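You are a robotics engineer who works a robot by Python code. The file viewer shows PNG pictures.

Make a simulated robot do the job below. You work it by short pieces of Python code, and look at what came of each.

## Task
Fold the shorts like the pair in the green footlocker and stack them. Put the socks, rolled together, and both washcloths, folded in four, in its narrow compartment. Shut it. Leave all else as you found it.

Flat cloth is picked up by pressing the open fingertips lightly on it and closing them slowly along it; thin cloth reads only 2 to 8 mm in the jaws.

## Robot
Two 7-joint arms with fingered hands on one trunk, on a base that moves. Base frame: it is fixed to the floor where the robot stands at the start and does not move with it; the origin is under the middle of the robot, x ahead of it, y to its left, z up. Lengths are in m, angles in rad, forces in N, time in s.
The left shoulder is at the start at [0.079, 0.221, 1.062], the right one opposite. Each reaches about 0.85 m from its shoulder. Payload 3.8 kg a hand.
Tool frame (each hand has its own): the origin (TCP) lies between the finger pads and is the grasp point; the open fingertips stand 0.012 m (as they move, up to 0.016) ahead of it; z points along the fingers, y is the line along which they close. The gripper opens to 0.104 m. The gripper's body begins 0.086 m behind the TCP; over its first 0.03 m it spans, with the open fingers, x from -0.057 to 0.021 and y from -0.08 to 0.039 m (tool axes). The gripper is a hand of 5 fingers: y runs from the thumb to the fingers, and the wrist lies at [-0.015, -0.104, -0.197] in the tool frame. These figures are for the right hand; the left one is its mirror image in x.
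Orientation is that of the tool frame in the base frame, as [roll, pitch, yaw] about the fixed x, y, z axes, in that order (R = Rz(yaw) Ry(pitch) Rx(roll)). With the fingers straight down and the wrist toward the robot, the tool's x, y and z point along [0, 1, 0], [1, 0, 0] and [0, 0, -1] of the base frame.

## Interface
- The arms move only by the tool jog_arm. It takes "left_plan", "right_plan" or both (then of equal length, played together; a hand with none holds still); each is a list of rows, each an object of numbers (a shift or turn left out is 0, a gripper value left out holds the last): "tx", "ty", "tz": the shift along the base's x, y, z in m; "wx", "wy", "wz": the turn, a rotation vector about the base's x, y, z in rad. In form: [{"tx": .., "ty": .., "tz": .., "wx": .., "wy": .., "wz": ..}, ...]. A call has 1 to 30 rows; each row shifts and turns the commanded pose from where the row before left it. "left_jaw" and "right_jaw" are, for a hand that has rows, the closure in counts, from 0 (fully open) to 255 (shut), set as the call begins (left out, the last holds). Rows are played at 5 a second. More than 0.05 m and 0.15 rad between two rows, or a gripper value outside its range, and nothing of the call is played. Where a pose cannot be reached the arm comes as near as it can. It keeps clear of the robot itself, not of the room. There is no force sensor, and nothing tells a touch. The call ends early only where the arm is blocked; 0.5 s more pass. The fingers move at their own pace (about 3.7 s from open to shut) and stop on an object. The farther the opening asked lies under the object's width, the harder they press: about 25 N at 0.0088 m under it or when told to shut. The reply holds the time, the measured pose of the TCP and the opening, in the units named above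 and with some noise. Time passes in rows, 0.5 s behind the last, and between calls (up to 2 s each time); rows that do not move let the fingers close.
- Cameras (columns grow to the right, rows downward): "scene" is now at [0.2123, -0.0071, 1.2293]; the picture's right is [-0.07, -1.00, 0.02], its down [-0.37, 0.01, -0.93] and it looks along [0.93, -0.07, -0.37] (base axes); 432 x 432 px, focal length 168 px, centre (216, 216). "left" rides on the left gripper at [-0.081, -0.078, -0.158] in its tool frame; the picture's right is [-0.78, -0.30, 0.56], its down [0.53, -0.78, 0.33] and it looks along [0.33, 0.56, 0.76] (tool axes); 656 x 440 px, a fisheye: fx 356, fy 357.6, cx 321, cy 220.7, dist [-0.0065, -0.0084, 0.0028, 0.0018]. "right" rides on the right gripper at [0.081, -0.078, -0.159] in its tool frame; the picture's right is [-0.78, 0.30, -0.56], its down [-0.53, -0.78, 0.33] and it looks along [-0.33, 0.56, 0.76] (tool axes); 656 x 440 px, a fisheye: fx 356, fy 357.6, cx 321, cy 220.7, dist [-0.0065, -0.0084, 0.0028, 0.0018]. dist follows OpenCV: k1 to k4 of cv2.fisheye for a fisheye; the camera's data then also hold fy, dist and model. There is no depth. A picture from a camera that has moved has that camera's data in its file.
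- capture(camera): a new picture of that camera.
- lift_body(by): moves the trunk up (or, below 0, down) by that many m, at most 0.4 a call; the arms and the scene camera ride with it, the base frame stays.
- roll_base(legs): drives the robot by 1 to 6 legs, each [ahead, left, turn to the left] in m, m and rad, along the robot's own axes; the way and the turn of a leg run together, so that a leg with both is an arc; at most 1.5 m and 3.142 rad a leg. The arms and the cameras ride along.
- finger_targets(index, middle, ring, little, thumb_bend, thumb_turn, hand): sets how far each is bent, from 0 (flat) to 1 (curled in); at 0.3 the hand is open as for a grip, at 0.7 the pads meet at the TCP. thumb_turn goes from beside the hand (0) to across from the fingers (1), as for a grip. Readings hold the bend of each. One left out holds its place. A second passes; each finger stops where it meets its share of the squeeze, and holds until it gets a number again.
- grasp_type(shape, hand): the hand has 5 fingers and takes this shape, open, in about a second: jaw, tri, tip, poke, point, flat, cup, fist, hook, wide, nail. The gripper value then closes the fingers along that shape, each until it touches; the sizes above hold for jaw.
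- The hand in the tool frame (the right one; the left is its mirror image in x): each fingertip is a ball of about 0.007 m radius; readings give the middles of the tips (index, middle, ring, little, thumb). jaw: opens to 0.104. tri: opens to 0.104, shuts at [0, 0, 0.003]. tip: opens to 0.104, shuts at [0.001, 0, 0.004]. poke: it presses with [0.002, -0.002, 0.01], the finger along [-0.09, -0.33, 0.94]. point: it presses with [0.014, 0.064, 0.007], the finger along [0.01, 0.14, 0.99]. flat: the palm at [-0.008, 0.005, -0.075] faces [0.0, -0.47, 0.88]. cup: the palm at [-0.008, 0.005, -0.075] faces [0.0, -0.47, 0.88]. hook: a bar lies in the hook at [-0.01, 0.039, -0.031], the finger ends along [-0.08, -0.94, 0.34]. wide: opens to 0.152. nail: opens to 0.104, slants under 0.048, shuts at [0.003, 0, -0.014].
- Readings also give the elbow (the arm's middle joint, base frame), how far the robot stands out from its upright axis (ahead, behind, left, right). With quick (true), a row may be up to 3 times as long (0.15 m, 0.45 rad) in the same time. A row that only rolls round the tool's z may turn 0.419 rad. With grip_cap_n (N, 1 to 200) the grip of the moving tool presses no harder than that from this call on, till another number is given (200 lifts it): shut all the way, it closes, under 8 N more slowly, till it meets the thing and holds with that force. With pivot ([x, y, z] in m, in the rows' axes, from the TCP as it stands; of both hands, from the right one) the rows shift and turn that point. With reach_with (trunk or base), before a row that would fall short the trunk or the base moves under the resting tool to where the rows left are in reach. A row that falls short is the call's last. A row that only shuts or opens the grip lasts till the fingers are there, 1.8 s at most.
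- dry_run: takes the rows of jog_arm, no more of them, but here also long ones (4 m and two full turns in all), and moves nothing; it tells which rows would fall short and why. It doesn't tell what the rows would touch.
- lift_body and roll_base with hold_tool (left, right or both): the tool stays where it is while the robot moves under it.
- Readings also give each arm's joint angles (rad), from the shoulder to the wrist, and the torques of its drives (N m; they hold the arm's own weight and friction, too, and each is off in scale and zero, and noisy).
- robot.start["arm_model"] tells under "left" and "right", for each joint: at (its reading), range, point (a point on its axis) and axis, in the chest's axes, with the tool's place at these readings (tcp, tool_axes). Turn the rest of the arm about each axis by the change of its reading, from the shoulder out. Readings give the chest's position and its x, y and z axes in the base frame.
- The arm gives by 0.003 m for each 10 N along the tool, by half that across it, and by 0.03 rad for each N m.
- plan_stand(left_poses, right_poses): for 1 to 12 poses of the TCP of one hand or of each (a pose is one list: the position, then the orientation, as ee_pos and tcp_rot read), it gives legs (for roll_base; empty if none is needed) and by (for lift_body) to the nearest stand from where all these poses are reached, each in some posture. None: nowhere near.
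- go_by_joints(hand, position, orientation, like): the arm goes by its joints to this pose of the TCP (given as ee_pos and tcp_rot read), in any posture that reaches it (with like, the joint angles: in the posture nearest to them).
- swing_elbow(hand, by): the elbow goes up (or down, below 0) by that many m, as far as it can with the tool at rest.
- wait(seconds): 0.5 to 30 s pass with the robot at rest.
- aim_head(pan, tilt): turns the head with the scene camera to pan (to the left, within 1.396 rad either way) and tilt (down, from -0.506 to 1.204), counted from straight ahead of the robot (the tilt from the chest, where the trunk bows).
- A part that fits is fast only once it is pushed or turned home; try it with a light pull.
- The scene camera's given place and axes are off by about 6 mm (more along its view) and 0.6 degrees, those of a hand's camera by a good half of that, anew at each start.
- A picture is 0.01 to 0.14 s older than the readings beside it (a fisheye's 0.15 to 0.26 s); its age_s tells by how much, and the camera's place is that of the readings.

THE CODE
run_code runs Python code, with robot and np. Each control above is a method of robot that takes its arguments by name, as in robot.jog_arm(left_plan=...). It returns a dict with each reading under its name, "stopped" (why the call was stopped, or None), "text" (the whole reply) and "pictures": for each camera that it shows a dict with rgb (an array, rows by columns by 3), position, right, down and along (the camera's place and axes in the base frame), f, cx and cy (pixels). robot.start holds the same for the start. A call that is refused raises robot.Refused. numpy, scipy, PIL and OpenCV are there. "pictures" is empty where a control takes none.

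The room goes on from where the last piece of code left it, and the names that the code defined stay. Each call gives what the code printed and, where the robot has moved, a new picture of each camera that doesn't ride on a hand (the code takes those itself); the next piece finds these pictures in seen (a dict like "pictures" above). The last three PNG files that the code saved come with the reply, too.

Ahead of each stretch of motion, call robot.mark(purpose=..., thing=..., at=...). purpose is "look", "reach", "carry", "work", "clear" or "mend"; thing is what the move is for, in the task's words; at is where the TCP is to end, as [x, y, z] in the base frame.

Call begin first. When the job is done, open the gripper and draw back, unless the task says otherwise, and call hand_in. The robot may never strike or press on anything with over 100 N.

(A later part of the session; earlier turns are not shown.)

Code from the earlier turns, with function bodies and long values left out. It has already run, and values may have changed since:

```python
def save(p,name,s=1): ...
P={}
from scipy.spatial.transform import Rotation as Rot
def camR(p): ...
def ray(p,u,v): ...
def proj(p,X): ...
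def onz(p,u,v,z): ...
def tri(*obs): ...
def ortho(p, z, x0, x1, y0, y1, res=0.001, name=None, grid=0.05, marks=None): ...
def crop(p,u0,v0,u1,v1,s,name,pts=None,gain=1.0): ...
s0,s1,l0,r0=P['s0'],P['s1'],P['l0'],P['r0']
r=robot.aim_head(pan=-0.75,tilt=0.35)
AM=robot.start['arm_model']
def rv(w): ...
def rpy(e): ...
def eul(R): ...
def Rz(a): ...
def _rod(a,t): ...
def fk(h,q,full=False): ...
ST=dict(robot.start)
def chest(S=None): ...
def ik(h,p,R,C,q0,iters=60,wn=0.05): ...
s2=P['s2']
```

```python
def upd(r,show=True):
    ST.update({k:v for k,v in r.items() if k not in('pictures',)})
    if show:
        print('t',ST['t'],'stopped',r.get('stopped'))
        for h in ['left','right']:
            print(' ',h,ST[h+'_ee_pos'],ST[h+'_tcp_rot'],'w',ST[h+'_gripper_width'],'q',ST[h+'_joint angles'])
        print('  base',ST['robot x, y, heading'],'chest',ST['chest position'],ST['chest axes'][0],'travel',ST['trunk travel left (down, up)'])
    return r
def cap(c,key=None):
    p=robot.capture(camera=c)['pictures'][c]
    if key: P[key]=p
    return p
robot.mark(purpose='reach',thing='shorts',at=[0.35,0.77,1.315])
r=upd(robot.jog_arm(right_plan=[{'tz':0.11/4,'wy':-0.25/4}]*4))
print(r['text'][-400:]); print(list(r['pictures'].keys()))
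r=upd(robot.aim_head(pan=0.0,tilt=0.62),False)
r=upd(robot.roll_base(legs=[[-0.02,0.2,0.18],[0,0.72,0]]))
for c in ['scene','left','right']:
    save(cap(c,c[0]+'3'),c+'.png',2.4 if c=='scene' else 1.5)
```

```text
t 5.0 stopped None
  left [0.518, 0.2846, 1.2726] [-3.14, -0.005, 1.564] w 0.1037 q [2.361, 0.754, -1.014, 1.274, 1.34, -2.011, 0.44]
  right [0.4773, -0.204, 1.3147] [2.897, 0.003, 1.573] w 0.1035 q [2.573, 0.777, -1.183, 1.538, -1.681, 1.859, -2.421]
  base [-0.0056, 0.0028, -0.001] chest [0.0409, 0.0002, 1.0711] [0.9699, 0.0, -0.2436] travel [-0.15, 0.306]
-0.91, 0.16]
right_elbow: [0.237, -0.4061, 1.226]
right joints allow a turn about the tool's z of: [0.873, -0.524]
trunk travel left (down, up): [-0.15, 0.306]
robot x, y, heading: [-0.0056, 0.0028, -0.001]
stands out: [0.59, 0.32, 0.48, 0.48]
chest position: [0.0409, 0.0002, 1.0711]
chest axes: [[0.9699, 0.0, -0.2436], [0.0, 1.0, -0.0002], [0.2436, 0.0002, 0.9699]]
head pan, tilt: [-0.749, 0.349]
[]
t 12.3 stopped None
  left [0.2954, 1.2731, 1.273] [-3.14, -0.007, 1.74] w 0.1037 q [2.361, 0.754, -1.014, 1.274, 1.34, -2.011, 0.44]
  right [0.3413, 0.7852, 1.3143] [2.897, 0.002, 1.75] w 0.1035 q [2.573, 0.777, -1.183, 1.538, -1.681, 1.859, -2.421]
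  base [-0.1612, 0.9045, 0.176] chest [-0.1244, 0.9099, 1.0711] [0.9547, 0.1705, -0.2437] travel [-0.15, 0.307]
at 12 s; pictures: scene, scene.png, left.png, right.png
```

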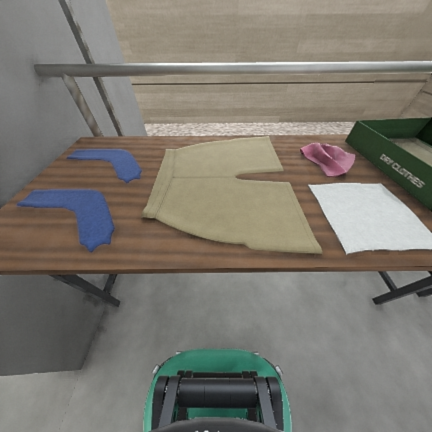

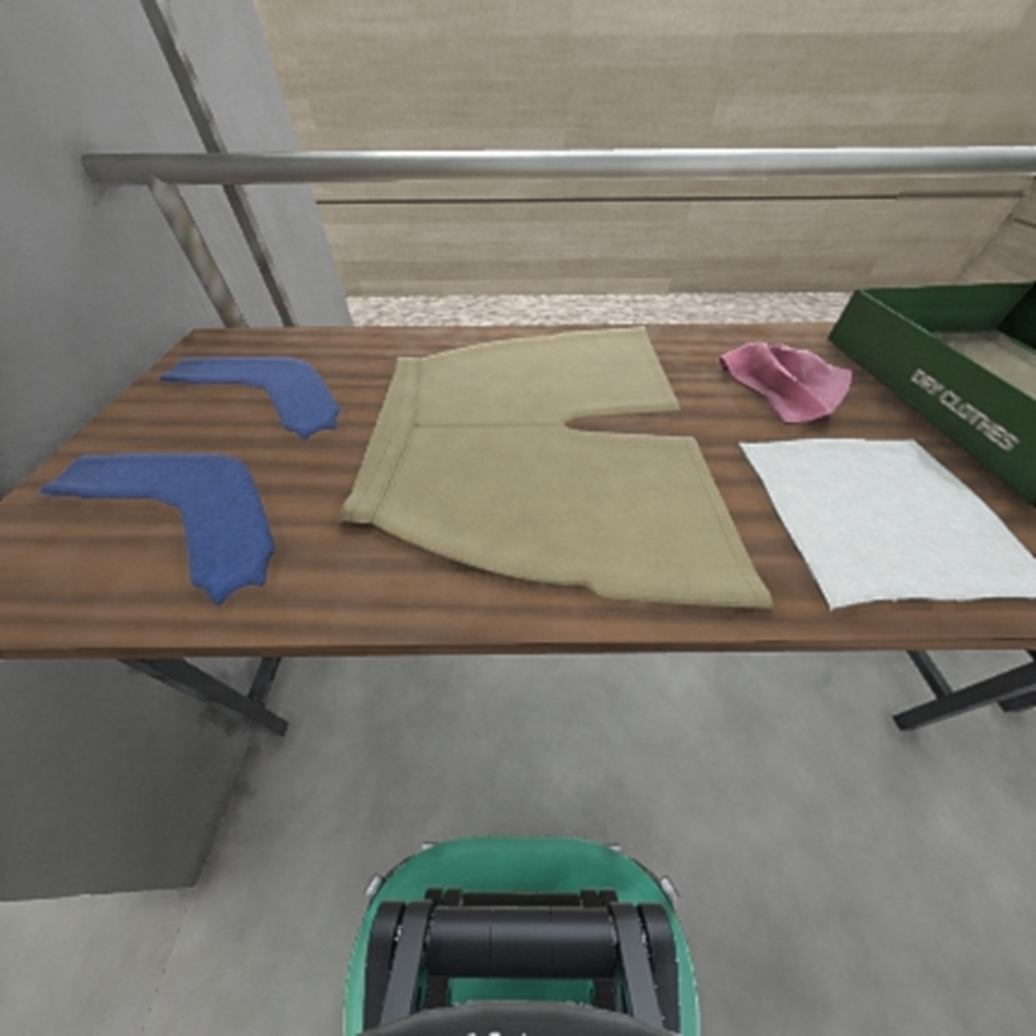

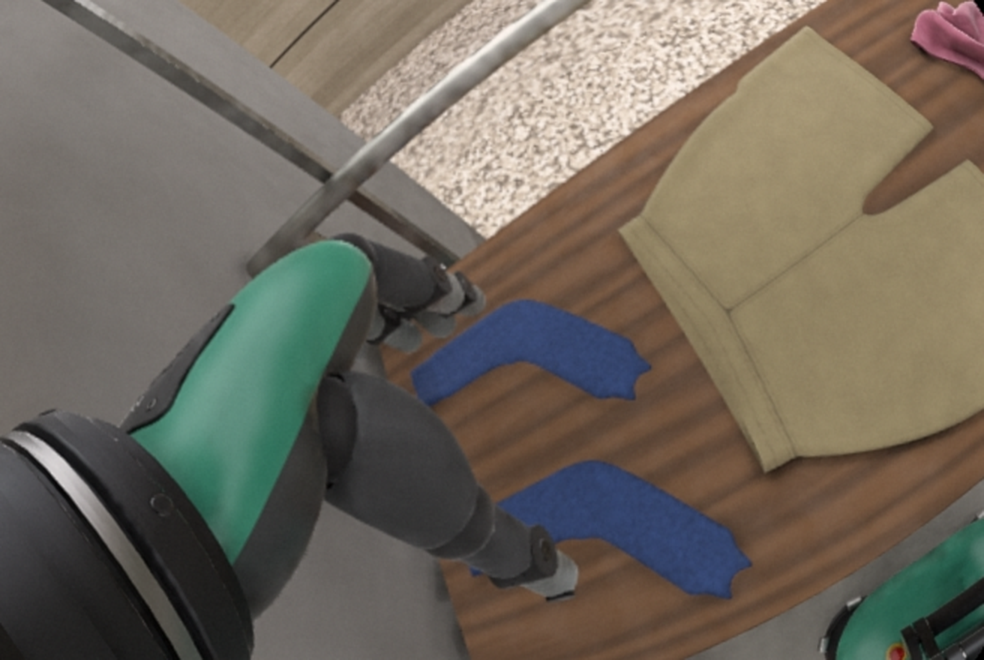

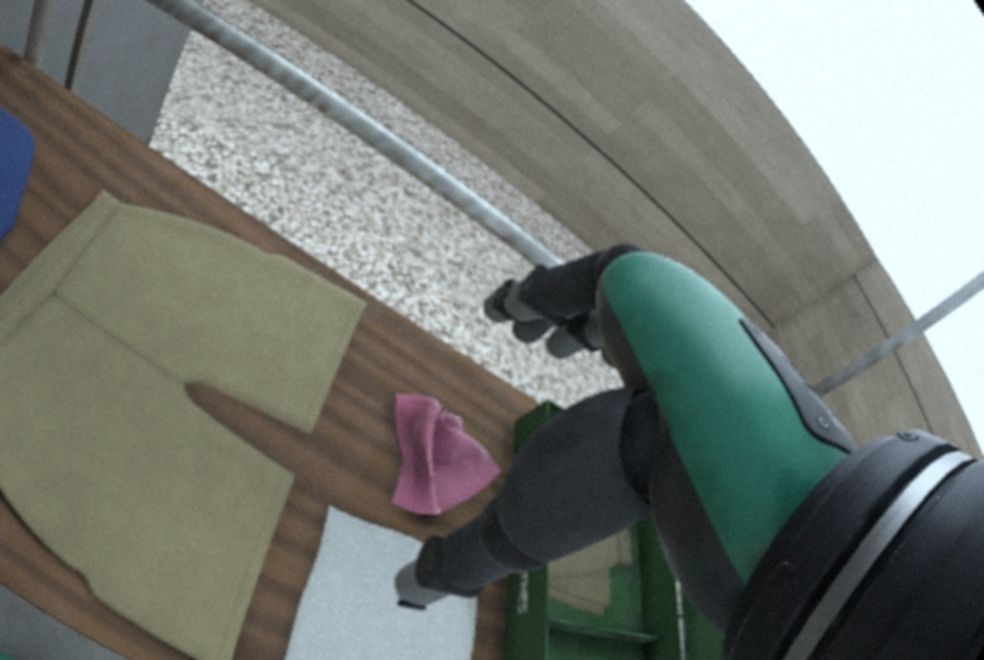

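```python
TH=0.176; RT=Rz(TH)
def toT(X): return np.asarray(X,float)@RT
def toB(X): return np.asarray(X,float)@RT.T
def camT(p):
    q=dict(p)
    for k in ['position','right','down','along']: q[k]=toT(p[k])
    return q
T={k:camT(v) for k,v in P.items()}
def cap(c,key=None):
    p=camT(robot.capture(camera=c)['pictures'][c])
    if key: T[key]=p
    return p
s3,l3,r3=T['s3'],T['l3'],T['r3']
def o(p,u,v,s): return (p,(u+0.5)/s-0.5,(v+0.5)/s-0.5)
print('far hem out',tri(o(s3,643,328,2.4),o(l3,808,27,1.5),o(r3,365,302,1.5)))
print('far hem in',tri(o(s3,680,409,2.4),o(l3,933,127,1.5),o(r3,312,432,1.5)))
print('near hem in',tri(o(s3,694,438,2.4),o(l3,969,160,1.5),o(r3,294,475,1.5)))
print('crotch',tri(o(s3,565,424,2.4),o(l3,862,211,1.5),o(r3,185,385,1.5)))
print('far waist',tri(o(s3,398,357,2.4),o(l3,618,230,1.5),o(r3,104,191,1.5)))
print('near waist',tri(o(s3,341,519,2.4),o(l3,766,472,1.5)))
print('waist seam mid',tri(o(s3,413,425,2.4),o(l3,729,311,1.5),o(r3,55,294,1.5)))
print('white far left',tri(o(s3,740,443,2.4),o(r3,328,505,1.5)))
print('sock1 toe',tri(o(s3,219,604,2.4),o(l3,752,565,1.5)),tri(o(s3,194,583,2.4),o(l3,731,597,1.5)))
print('sock2 toe',tri(o(s3,305,438,2.4),o(l3,634,399,1.5)),tri(o(s3,336,427,2.4),o(l3,652,368,1.5)))
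print('base',toT([-0.1612,0.9045,0]))
ortho(s3,0.80,0.3,1.15,0.3,1.7,0.0013,'a.png',grid=0.1)
ortho(l3,0.80,0.3,1.15,0.5,1.7,0.0012,'b.png',grid=0.1)
ortho(r3,0.80,0.3,1.15,0.2,1.4,0.0012,'c.png',grid=0.1)
```

```text
far hem out (array([0.9997, 0.674 , 0.8199]), [0.0033, 0.0007, 0.0026])
far hem in (array([0.7376, 0.665 , 0.8086]), [0.0032, 0.0035, 0.0011])
near hem in (array([0.6662, 0.6636, 0.8083]), [0.0037, 0.0026, 0.0014])
crotch (array([0.7026, 0.8486, 0.8053]), [0.0026, 0.0033, 0.004])
far waist (array([0.8856, 1.1368, 0.8175]), [0.0018, 0.0049, 0.0061])
near waist (array([0.5087, 1.1345, 0.8104]), [0.0008, 0.0008])
waist seam mid (array([0.6969, 1.0758, 0.8082]), [0.0031, 0.0028, 0.0048])
white far left (array([0.6445, 0.6073, 0.8191]), [0.0034, 0.0034])
sock1 toe (array([0.4062, 1.2073, 0.8167]), [0.021, 0.021]) (array([0.3991, 1.227 , 0.8484]), [0.0044, 0.0044])
sock2 toe (array([0.672 , 1.2355, 0.8051]), [0.0002, 0.0002]) (array([0.6938, 1.1956, 0.8082]), [0.0008, 0.0008])
base [-3.38355756e-04  9.18752184e-01  0.00000000e+00]
at 12 s; pictures: a.png, b.png, c.png
```

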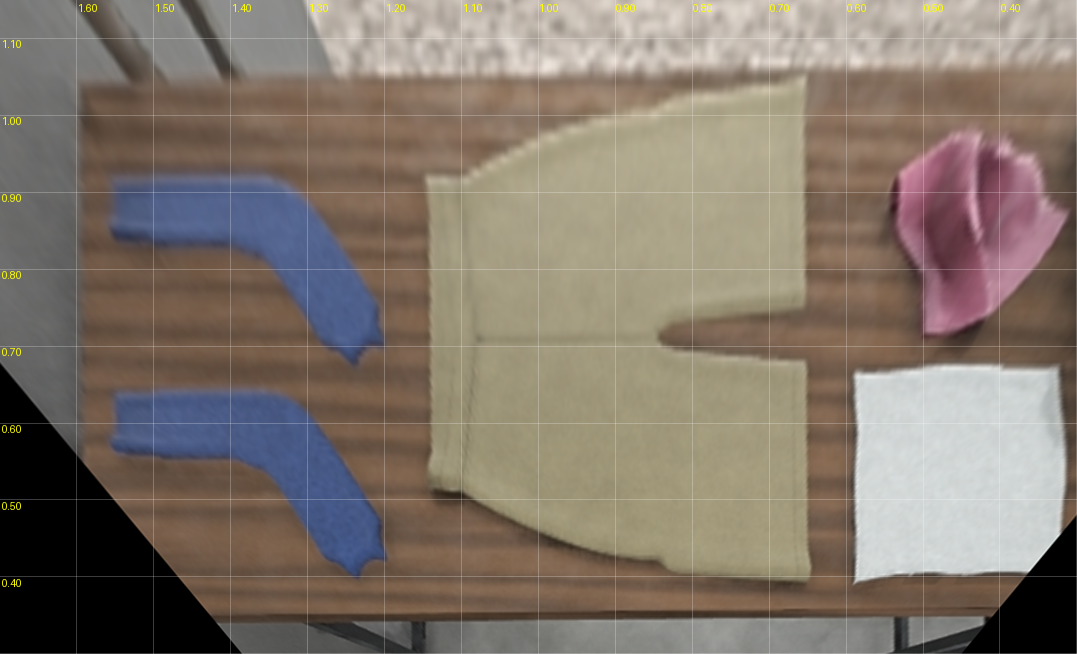

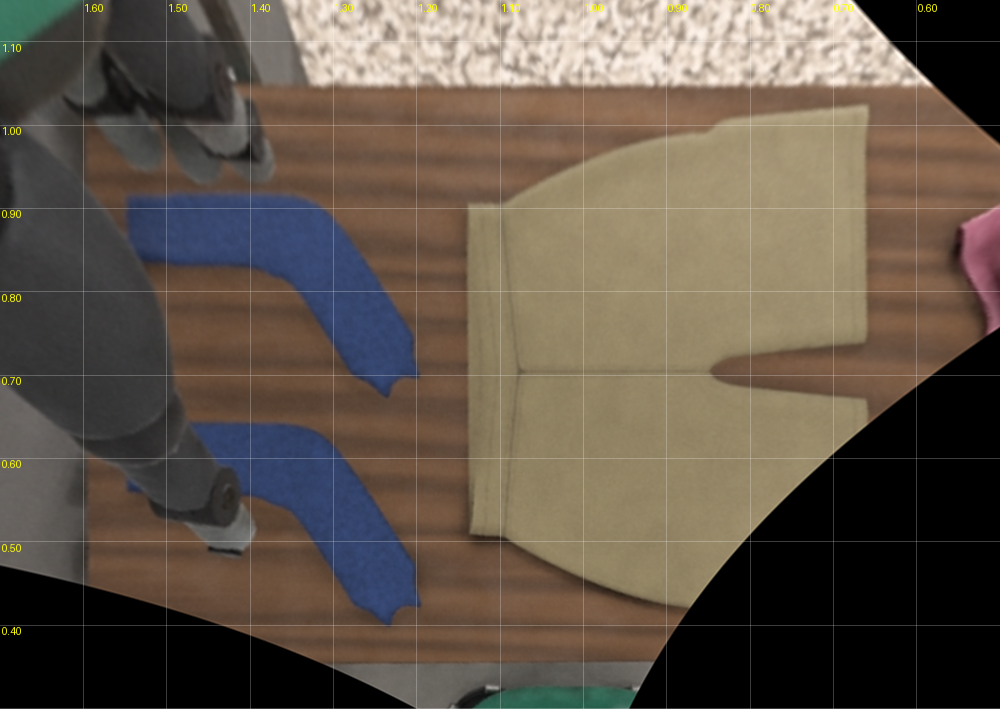

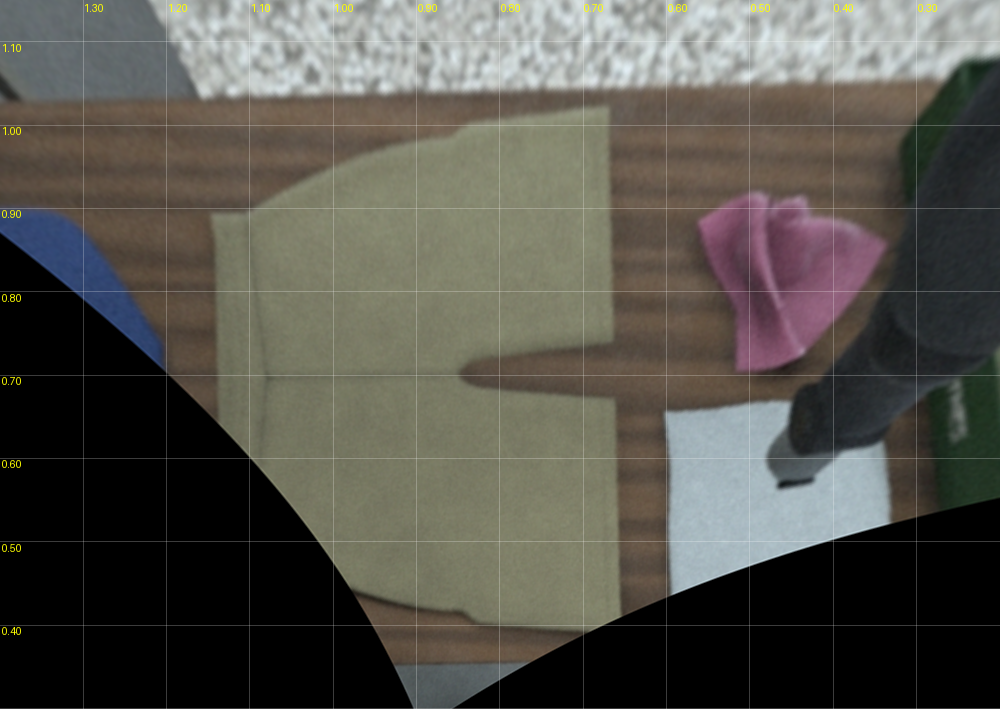

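```python
crop(s3,120,120,340,270,5,'a.png',gain=1.2)
crop(l3,390,0,656,330,3.6,'b.png',gain=1.3)
crop(r3,240,240,360,360,7,'c.png',gain=1.3)
```

```text
at 12 s; pictures: a.png, b.png, c.png
```

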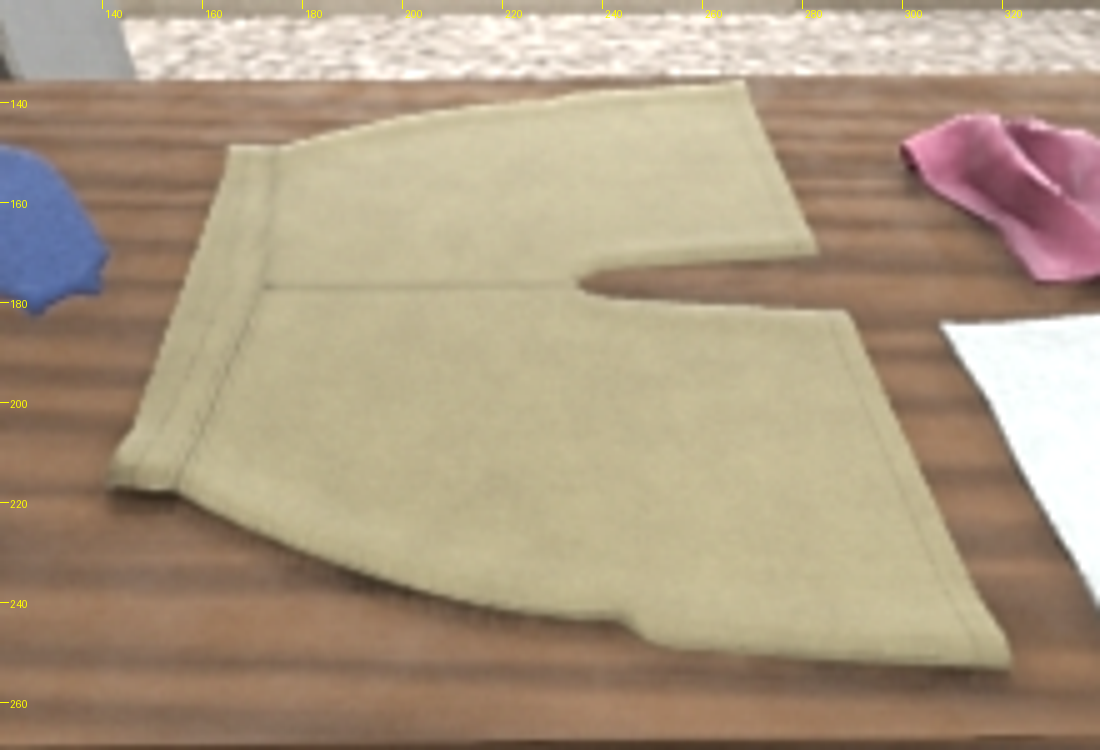

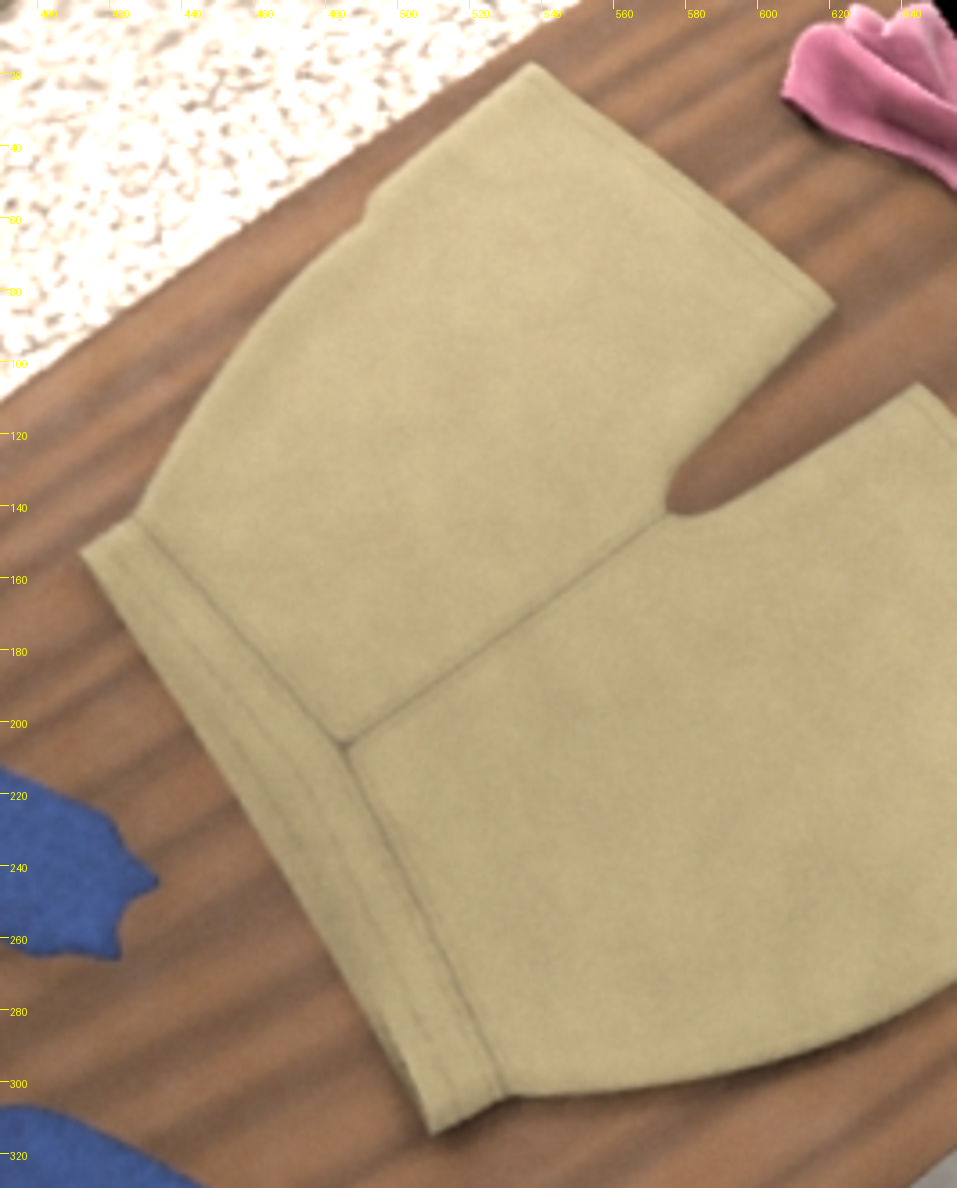

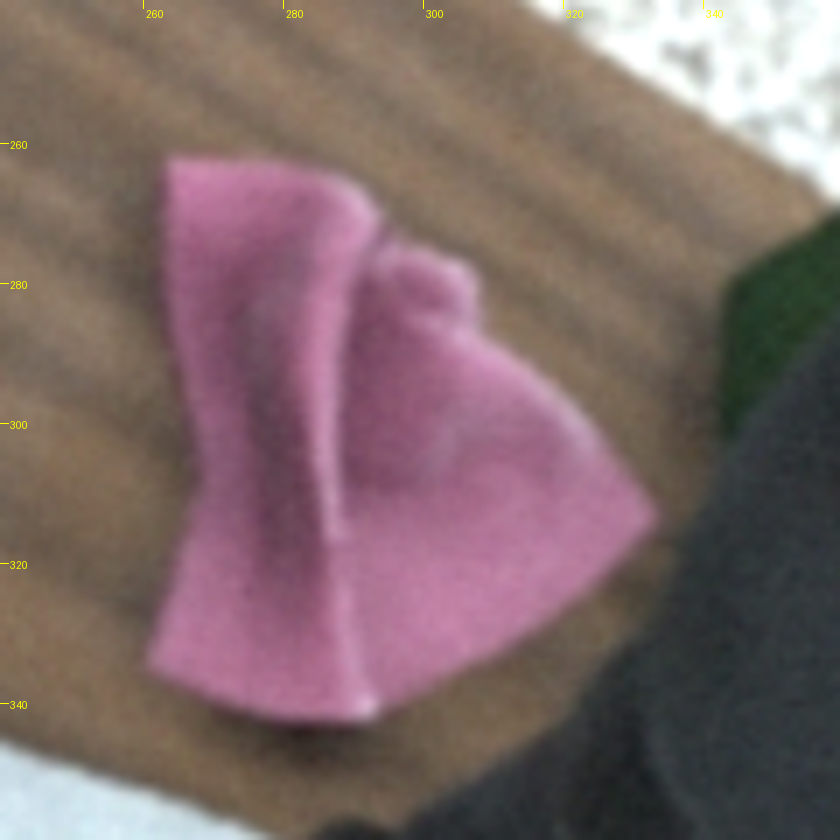

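```python
crop(T['l0'],520,320,656,440,7,'a.png',gain=1.5)
crop(s3,130,335,310,432,6,'b.png',gain=1.5)
crop(T['r0'],0,320,140,440,7,'c.png',gain=1.5)
print(s3['position'],s3['along'])
for z in [0.8]:
  for d in [0.70,0.75,0.78,0.8,0.82,0.85,0.9,0.95]:
    p=toB([d,0.92-0.25,0.812])
    print(d,robot.plan_stand(right_poses=[[*p,np.pi,0,np.pi/2+TH]])['text'])
```

```text
[0.19151342 0.91754162 1.1843    ] [ 6.47222925e-01 -4.30712878e-04 -7.62300000e-01]
0.7 legs: []
by: -0.1
0.75 legs: [[0.075, 0.0, 0.0]]
by: 0.0
0.78 legs: [[0.075, 0.0, 0.0]]
by: -0.1
0.8 legs: [[0.15, 0.0, 0.0]]
by: 0.0
0.82 legs: [[0.15, 0.0, 0.0]]
by: 0.0
0.85 legs: [[0.15, 0.0, 0.0]]
by: -0.1
0.9 legs: [[0.225, 0.0, 0.0]]
by: 0.0
0.95 legs: [[0.225, 0.0, 0.0], [0.0, 0.0, 0.262]]
by: 0.0
at 12 s; pictures: scene, a.png, b.png, c.png
```

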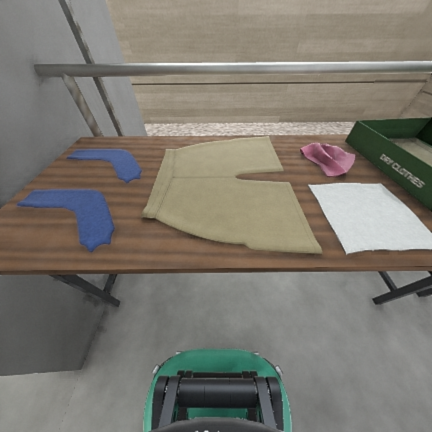

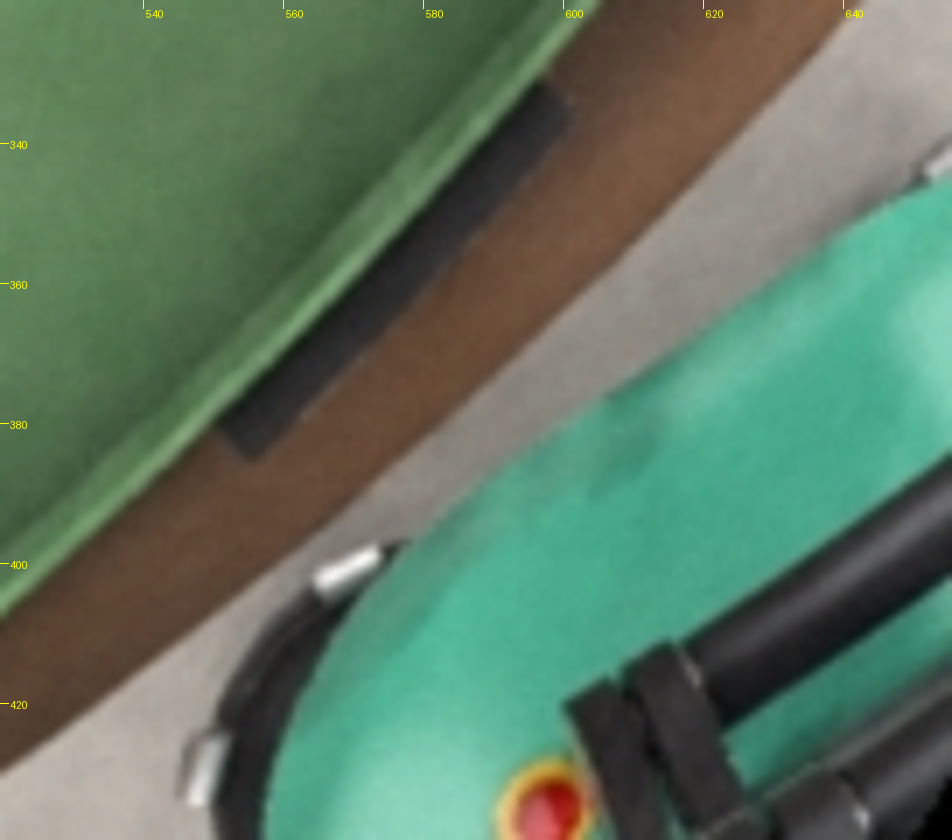

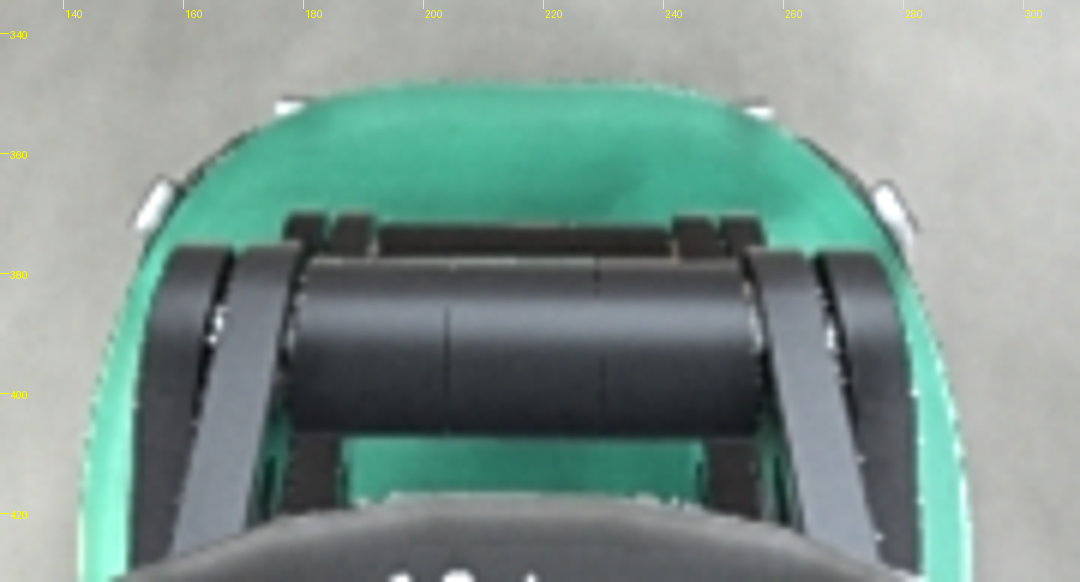

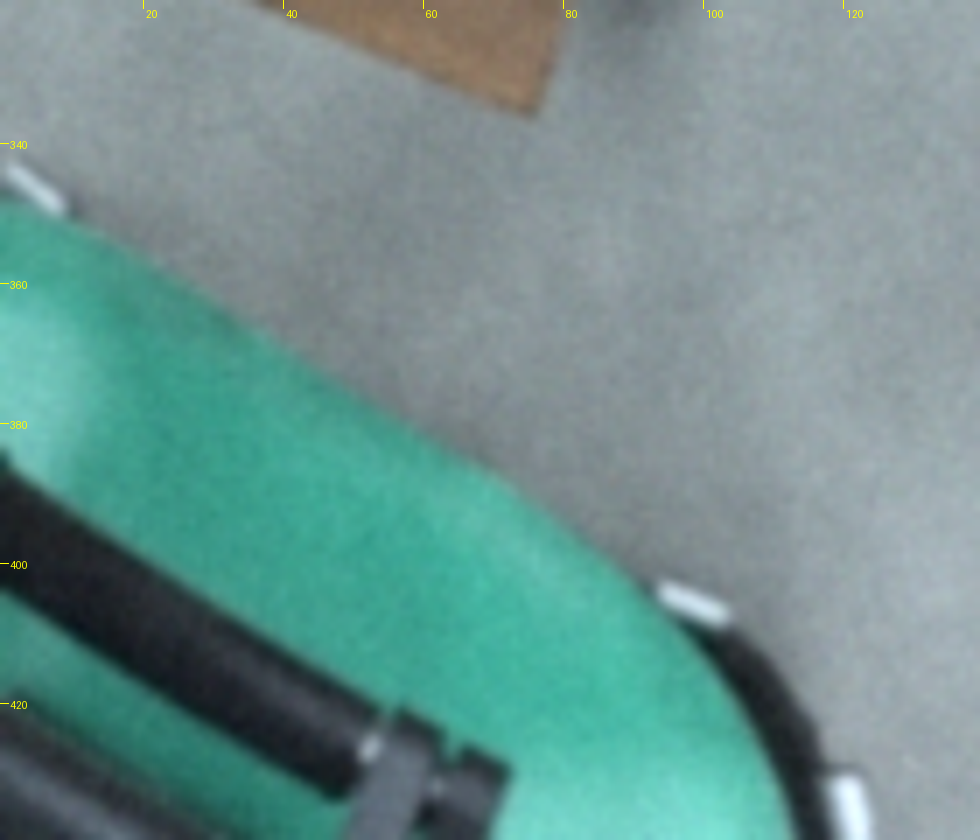

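```python
R0=np.array([[0,1,0],[1,0,0],[0,0,-1.]])   # columns: tool x,y,z (table frame), fingers down
def ori(yaw=0,tilt=0,roll=0):
    # tilt>0: fingers point toward tool +y (forward); roll about tool y; yaw about vertical
    return Rz(yaw)@rv([0,-tilt,0])@rv([roll,0,0])@R0
def poseT(h,S=None):
    S=S or ST; return toT(S[h+'_ee_pos']),RT.T@rpy(S[h+'_tcp_rot'])
def baseT(S=None):
    S=S or ST; b=S['robot x, y, heading']; p=toT([b[0],b[1],0]); return np.array([p[0],p[1],b[2]-TH])
def chestT():
    cp,cR=chest(); return toT(cp),RT.T@cR
def chest_at(u,v,phi,cx=None,cz=None,pitch=None):
    b=baseT(); cp,cR=chestT()
    loc=Rz(-b[2])@(cp-np.array([b[0],b[1],0])); lR=Rz(-b[2])@cR
    if cx is not None: loc=np.array([cx,0,cz]); lR=rv([0,pitch,0])
    return Rz(phi)@loc+np.array([u,v,0]),Rz(phi)@lR
def margin(h,q):
    rg=np.array(AM[h]['range']); return np.minimum(q-rg[:,0],rg[:,1]-q)
def iktrack(h,poses,C,q0=None,verbose=False):
    q=np.array(q0 if q0 is not None else ST[h+'_joint angles'],float); out=[]
    for p,R in poses:
        q,ep,er,pts=ik(h,np.array(p),R,C,q); out.append((q.copy(),ep,er,pts))
        if verbose: print(h[0],np.round(p,3),'err %.3f %.3f'%(ep,er),'q',q.round(2),'mm %.2f'%margin(h,q).min(),'elbow',pts[3].round(2))
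    return out
def lerp(a,b,n):
    w=Rot.from_matrix(b[1]@a[1].T).as_rotvec()
    return [(np.array(a[0])+(np.array(b[0])-np.array(a[0]))*s,rv(w*s)@a[1]) for s in np.linspace(0,1,n+1)[1:]]
for (u,v,phi) in [(0.2,0.9,0),(0.2,0.9,0.2),(0.18,0.88,0.25),(0.17,0.86,0.25),(0.16,0.86,0.3)]:
    C=chest_at(u,v,phi); print(u,v,phi)
    for h,p in [('right',[0.995,0.695,0.812]),('left',[0.885,1.11,0.812])]:
        cp,cR=C; q0=np.array(ST[h+'_joint angles']); a=fk(h,q0); a=(cR@a[0]+cp,cR@a[1])
        o_=iktrack(h,lerp(a,(p,ori()),10),C)[-1]
        print('  ',h,o_[0].round(2),'%.3f %.3f'%(o_[1],o_[2]),o_[3][3].round(2))
```

```text
0.2 0.9 0
   right [ 1.72  0.25 -1.53  0.47 -1.81  0.87 -2.84] 0.000 0.001 [0.57 0.64 1.04]
   left [ 1.53  0.75 -1.3   1.43  0.94 -1.1   0.74] 0.000 0.000 [0.5 1.3 1. ]
0.2 0.9 0.2
   right [ 1.71  0.75 -1.55  0.98 -1.93  0.91 -2.58] 0.000 0.000 [0.58 0.57 1.04]
   left [ 1.58  0.39 -1.34  1.15  0.96 -1.06  0.62] 0.000 0.000 [0.48 1.27 1.  ]
0.18 0.88 0.25
   right [ 1.71  0.73 -1.54  0.9  -1.92  0.91 -2.6 ] 0.000 0.000 [0.58 0.57 1.04]
   left [ 1.61  0.23 -1.32  0.9   1.02 -1.01  0.46] 0.000 0.000 [0.47 1.22 1.01]
0.17 0.86 0.25
   right [ 1.72  0.64 -1.55  0.8  -1.91  0.91 -2.62] 0.000 0.000 [0.58 0.58 1.04]
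   left [ 1.61  0.21 -1.29  0.79  1.05 -0.98  0.36] 0.000 0.000 [0.46 1.19 1.01]
0.16 0.86 0.3
   right [ 1.71  0.7  -1.53  0.79 -1.9   0.9  -2.64] 0.000 0.000 [0.58 0.58 1.04]
   left [ 1.65 -0.01 -1.27  0.48  1.1  -0.92  0.2 ] 0.000 0.000 [0.45 1.15 1.02]
at 12 s; pictures: none, as the robot has not moved
```

```python
from scipy.interpolate import PchipInterpolator, CubicSpline
CMD={}
def sync(*hs):
    for h in hs or ('left','right'): CMD[h]=poseT(h)
def leg_to(u,v,phi,frm=None):
    b=baseT() if frm is None else np.array(frm); d=Rz(-b[2])@np.array([u-b[0],v-b[1],0]); th=phi-b[2]
    if abs(th)<1e-4: return [float(d[0]),float(d[1]),0.0]
    A=np.array([[np.sin(th)/th,-(1-np.cos(th))/th],[(1-np.cos(th))/th,np.sin(th)/th]]); a=np.linalg.solve(A,d[:2])
    return [float(a[0]),float(a[1]),float(th)]
def show():
    print('t',ST['t'],'stopped',ST.get('stopped'),'base',baseT().round(3),'chest z',ST['chest position'][2])
    for h in ['left','right']:
        p,R=poseT(h); s=''
        if h in CMD: s='dcmd '+str((p-CMD[h][0]).round(4))+' rot '+str(Rot.from_matrix(R@CMD[h][1].T).as_rotvec().round(3))
        print(' ',h,p.round(4),'z_ax',R[:,2].round(2),'w',ST[h+'_gripper_width'],s,'q',np.round(ST[h+'_joint angles'],2))
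def drive(*poses,hold=None):
    legs=[];frm=None
    for p in poses: legs.append(leg_to(*p,frm=frm)); frm=p
    r=robot.roll_base(legs=legs,**({'hold_tool':hold} if hold else {})); upd(r,False); sync(); show(); return r
def spline(start,wps,n,ease=True):
    # wps: list of (pos,R) ; returns n poses along a smooth path
    Ps=np.array([start[0]]+[np.array(w[0],float) for w in wps]); Rs=[start[1]]+[w[1] for w in wps]
    dl=[max(np.linalg.norm(Ps[i+1]-Ps[i]),0.3*np.linalg.norm(Rot.from_matrix(Rs[i+1]@Rs[i].T).as_rotvec()),1e-4) for i in range(len(wps))]
    s=np.r_[0,np.cumsum(dl)]; s/=s[-1]
    f=PchipInterpolator(s,Ps); out=[]
    for k in range(1,n+1):
        t=k/n
        if ease: t=t-0.55*np.sin(2*np.pi*t)/(2*np.pi)
        i=min(np.searchsorted(s,t,side='right')-1,len(wps)-1); a=(t-s[i])/(s[i+1]-s[i])
        w=Rot.from_matrix(Rs[i+1]@Rs[i].T).as_rotvec()
        out.append((f(t),rv(w*a)@Rs[i]))
    return out
def rows_of(start,poses):
    rows=[];a=start
    for b in poses:
        d=toB(np.array(b[0])-a[0]); w=toB(Rot.from_matrix(b[1]@a[1].T).as_rotvec())
        rows.append(dict(zip(['tx','ty','tz','wx','wy','wz'],[float(x) for x in np.r_[d,w]]))); a=b
    return rows
def maxstep(rows):
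    return max(np.linalg.norm([r_['tx'],r_['ty'],r_['tz']]) for r_ in rows),max(np.linalg.norm([r_['wx'],r_['wy'],r_['wz']]) for r_ in rows)
def jaw(w): return int(np.clip(round(255*(1-w/0.104)),0,255))
def play(L=None,R=None,lw=None,rw=None,dry=False,quiet=False,**kw):
    a={}
    n=max(len(L or []),len(R or []))
    for h,ps,w in [('left',L,lw),('right',R,rw)]:
        if ps is None: continue
        ps=list(ps)+[ps[-1]]*(n-len(ps))
        a[h+'_plan']=rows_of(CMD[h],ps)
        if w is not None and not dry: a[h+'_jaw']=jaw(w)
    if dry:
        print({k:np.round(maxstep(v),3) for k,v in a.items()}); print(robot.dry_run(**a)['text']); return
    r=robot.jog_arm(**a,**kw); upd(r,False)
    for h,ps in [('left',L),('right',R)]:
        if ps is not None: CMD[h]=(np.array(ps[-1][0],float),ps[-1][1])
    if r.get('stopped'): print('STOPPED',r['stopped']); print(r['text'][:600])
    if not quiet: show()
    return r
def go(L=None,R=None,v=0.035,wv=0.11,n=None,**kw):
    # L,R: lists of waypoints
    if n is None:
        n=2
        for h,w in [('left',L),('right',R)]:
            if w is None: continue
            ps=spline(CMD[h],w,40); m=maxstep(rows_of(CMD[h],ps)); n=max(n,int(np.ceil(40*m[0]/v)),int(np.ceil(40*m[1]/wv)))
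        n=min(n,30)
    return play(L=spline(CMD['left'],L,n) if L else None,R=spline(CMD['right'],R,n) if R else None,**kw)
def mark(purpose,thing,at): robot.mark(purpose=purpose,thing=thing,at=[float(x) for x in toB(at)])
def tips(h):
    p,R=poseT(h); return np.array(ST[h+'_fingertips'])@R.T+p
mark('reach','shorts',[0.995,0.695,0.89])
drive((0.17,0.86,0.25))
cap('left','l4');cap('right','r4');cap('scene','s4')
Lw=[([0.885,1.11,0.89],ori())];Rw=[([0.995,0.695,0.89],ori())]
go(L=Lw,R=Rw,v=0.048,dry=True)
```

```text
t 14.4 stopped None base [0.17  0.858 0.247] chest z 1.0714
  left [0.5979 1.2645 1.2736] z_ax [-0.  0. -1.] w 0.1037 dcmd [0. 0. 0.] rot [0. 0. 0.] q [ 2.36  0.75 -1.01  1.27  1.34 -2.01  0.44]
  right [0.679  0.7811 1.3157] z_ax [ 0.24  0.06 -0.97] w 0.1035 dcmd [0. 0. 0.] rot [0. 0. 0.] q [ 2.57  0.78 -1.18  1.54 -1.68  1.86 -2.42]
{'left_plan': array([0.043, 0.021]), 'right_plan': array([0.046, 0.03 ])}
every row is in reach
left fingertips at the last pose, as now bent (base frame): [[0.736, 1.252, 0.887], [0.735, 1.269, 0.886], [0.733, 1.286, 0.89], [0.727, 1.3, 0.909], [0.62, 1.237, 0.888]]
right fingertips at the last pose, as now bent (base frame): [[0.915, 0.875, 0.886], [0.919, 0.858, 0.885], [0.922, 0.841, 0.889], [0.922, 0.826, 0.908], [0.801, 0.848, 0.888]]
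at 14 s; pictures: scene
```

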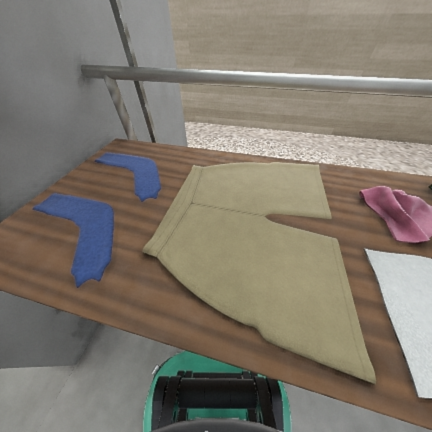

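```python
go(L=Lw,R=Rw,v=0.048,lw=0.065,rw=0.065)
print(ST['left_fingertips'],ST['right_fingertips'],ST['left_bend'],ST['right_bend'],ST['left_joint torques'],ST['right_joint torques'],ST['left_elbow'],ST['right_elbow'])
for c in ['scene','left','right']:
    save(cap(c,c[0]+'5'),c+'.png',2.4 if c=='scene' else 1.5)
```

```text
t 18.6 stopped None base [0.17  0.858 0.247] chest z 1.0713
  left [0.8865 1.1088 0.8898] z_ax [-0.  0. -1.] w 0.0645 dcmd [ 0.0015 -0.0012 -0.0002] rot [ 0.     0.001 -0.002] q [ 1.76  0.22 -1.34  0.81  1.16 -1.08  0.36]
  right [0.9952 0.6947 0.8892] z_ax [-0.  0. -1.] w 0.0653 dcmd [ 0.0002 -0.0003 -0.0008] rot [ 0.     0.002 -0.002] q [ 1.82  0.66 -1.47  0.82 -1.92  1.06 -2.67]
[[-0.0058, 0.0396, 0.004], [0.0113, 0.0393, 0.004], [0.0262, 0.0399, 0.0002], [0.0419, 0.0408, -0.0119], [0.0002, -0.04, 0.0034]] [[0.0052, 0.0402, 0.0048], [-0.0103, 0.0396, 0.0039], [-0.0273, 0.0399, 0.0006], [-0.0415, 0.0402, -0.0114], [0.0, -0.0396, 0.0032]] [0.45, 0.45, 0.45, 0.46, 0.46, 0.99] [0.45, 0.45, 0.45, 0.46, 0.45, 0.99] [17.19, 0.21, 3.82, 2.06, -0.45, 0.68, 0.12] [26.23, -0.54, 6.54, -0.63, -0.25, -0.82, 0.14] [0.246, 1.263, 1.053] [0.4681, 0.67, 1.065]
at 19 s; pictures: scene, scene.png, left.png, right.png
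```

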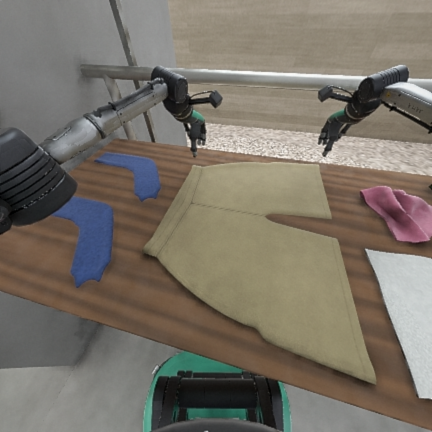

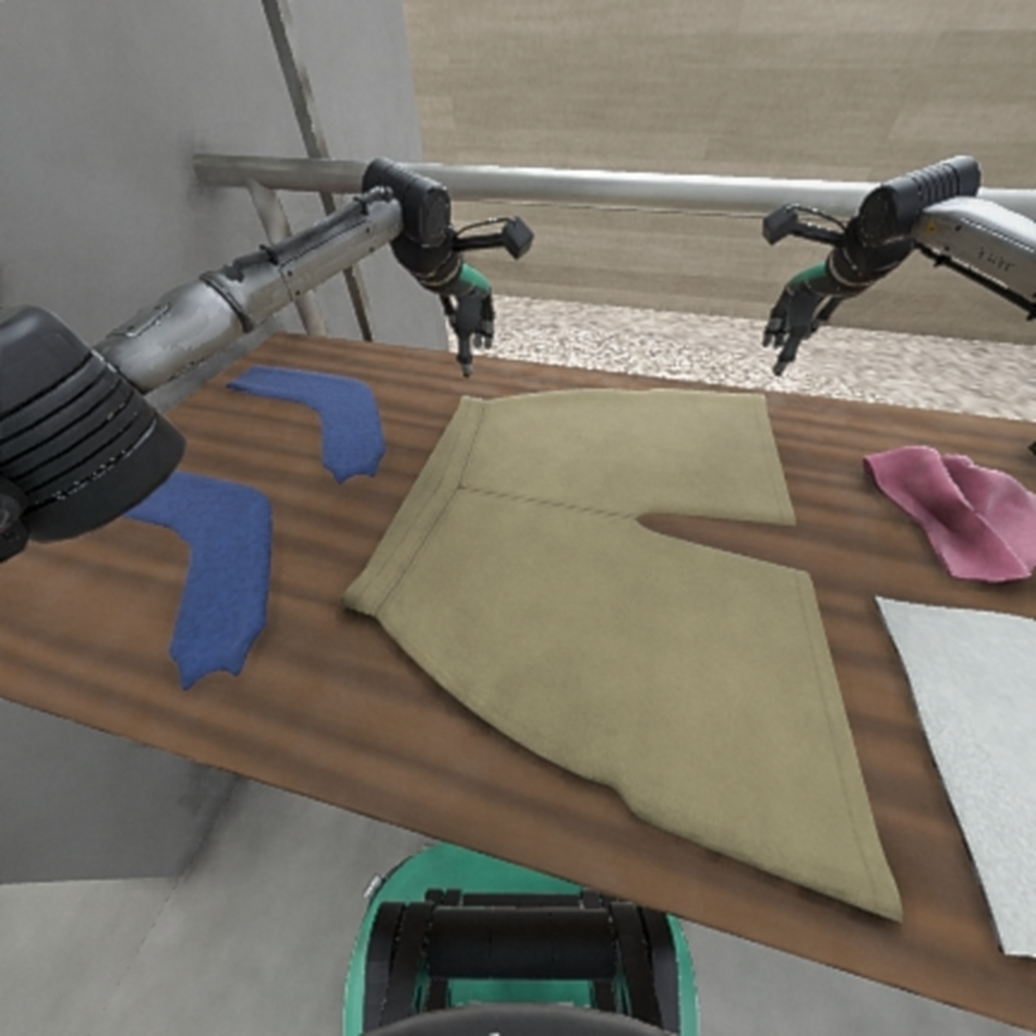

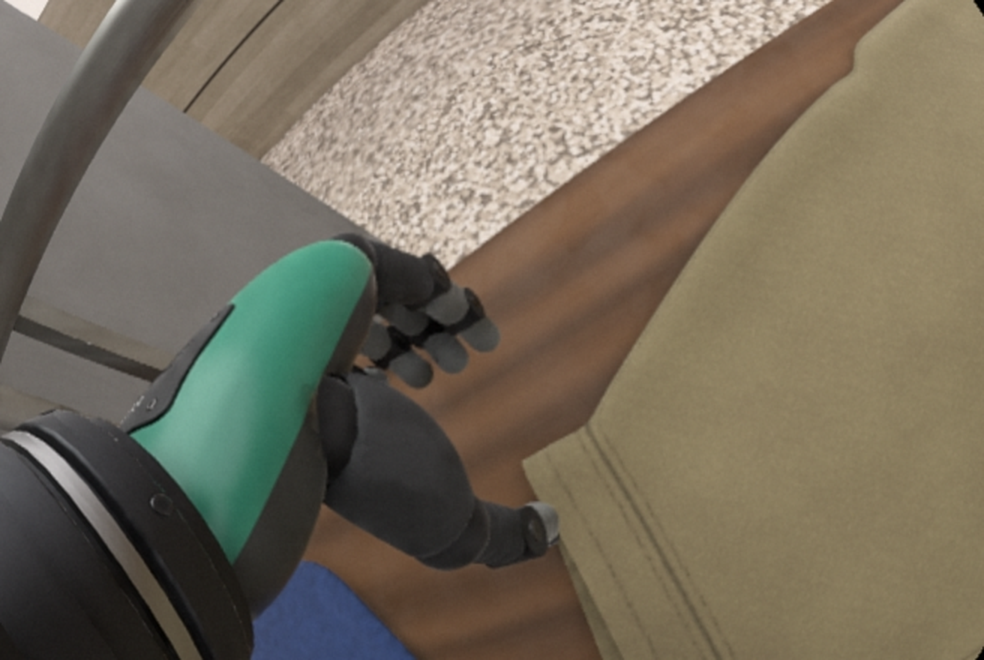

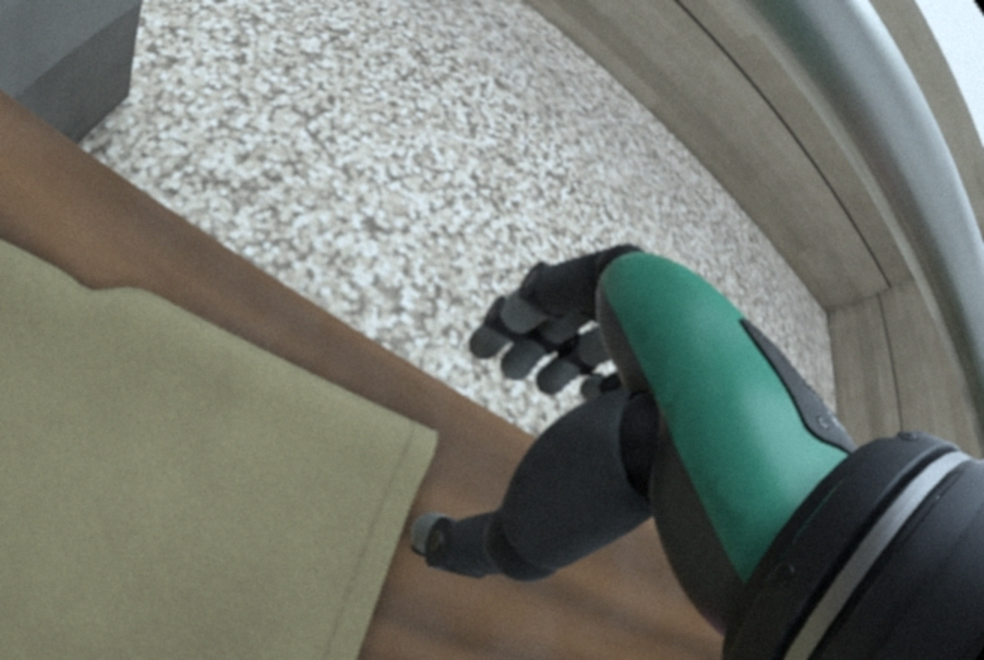

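```python
l5,r5,s5=T['l5'],T['r5'],T['s5']
crop(l5,240,170,440,400,4.5,'a.png',pts=tips('left'),gain=1.4)
crop(r5,230,190,430,400,4.5,'b.png',pts=tips('right'),gain=1.4)
crop(s5,170,120,350,230,6,'c.png',pts=np.vstack([tips('left'),tips('right')]),gain=1.2)
print('far waist',tri(o(l3,618,230,1.5),o(l5,523,461,1.5)),tri(o(s5,463,397,2.4),o(l5,523,461,1.5)))
print('far hem',tri(o(r3,365,302,1.5),o(r5,438,432,1.5)),tri(o(s5,765,395,2.4),o(r5,438,432,1.5)))
print('notch',tri(o(l5,853,68,1.5),o(r5,93,290,1.5)))
for z in [0.8,0.81,0.82]: print(z,onz(*o(l5,523,461,1.5),z).round(4),onz(*o(r5,438,432,1.5),z).round(4))
```

```text
far waist (array([0.9019, 1.139 , 0.8035]), [0.0003, 0.0003]) (array([0.9004, 1.1398, 0.8074]), [0.0021, 0.0021])
far hem (array([1.0238, 0.6707, 0.7994]), [0.0023, 0.0023]) (array([1.0199, 0.6673, 0.8117]), [0.006, 0.006])
notch (array([0.9876, 0.8559, 0.8065]), [0.0001, 0.0001])
0.8 [0.9032 1.1409 0.8   ] [1.0251 0.6688 0.8   ]
0.81 [0.8994 1.1364 0.81  ] [1.0208 0.6731 0.81  ]
0.82 [0.8956 1.1319 0.82  ] [1.0164 0.6773 0.82  ]
at 19 s; pictures: a.png, b.png, c.png
```

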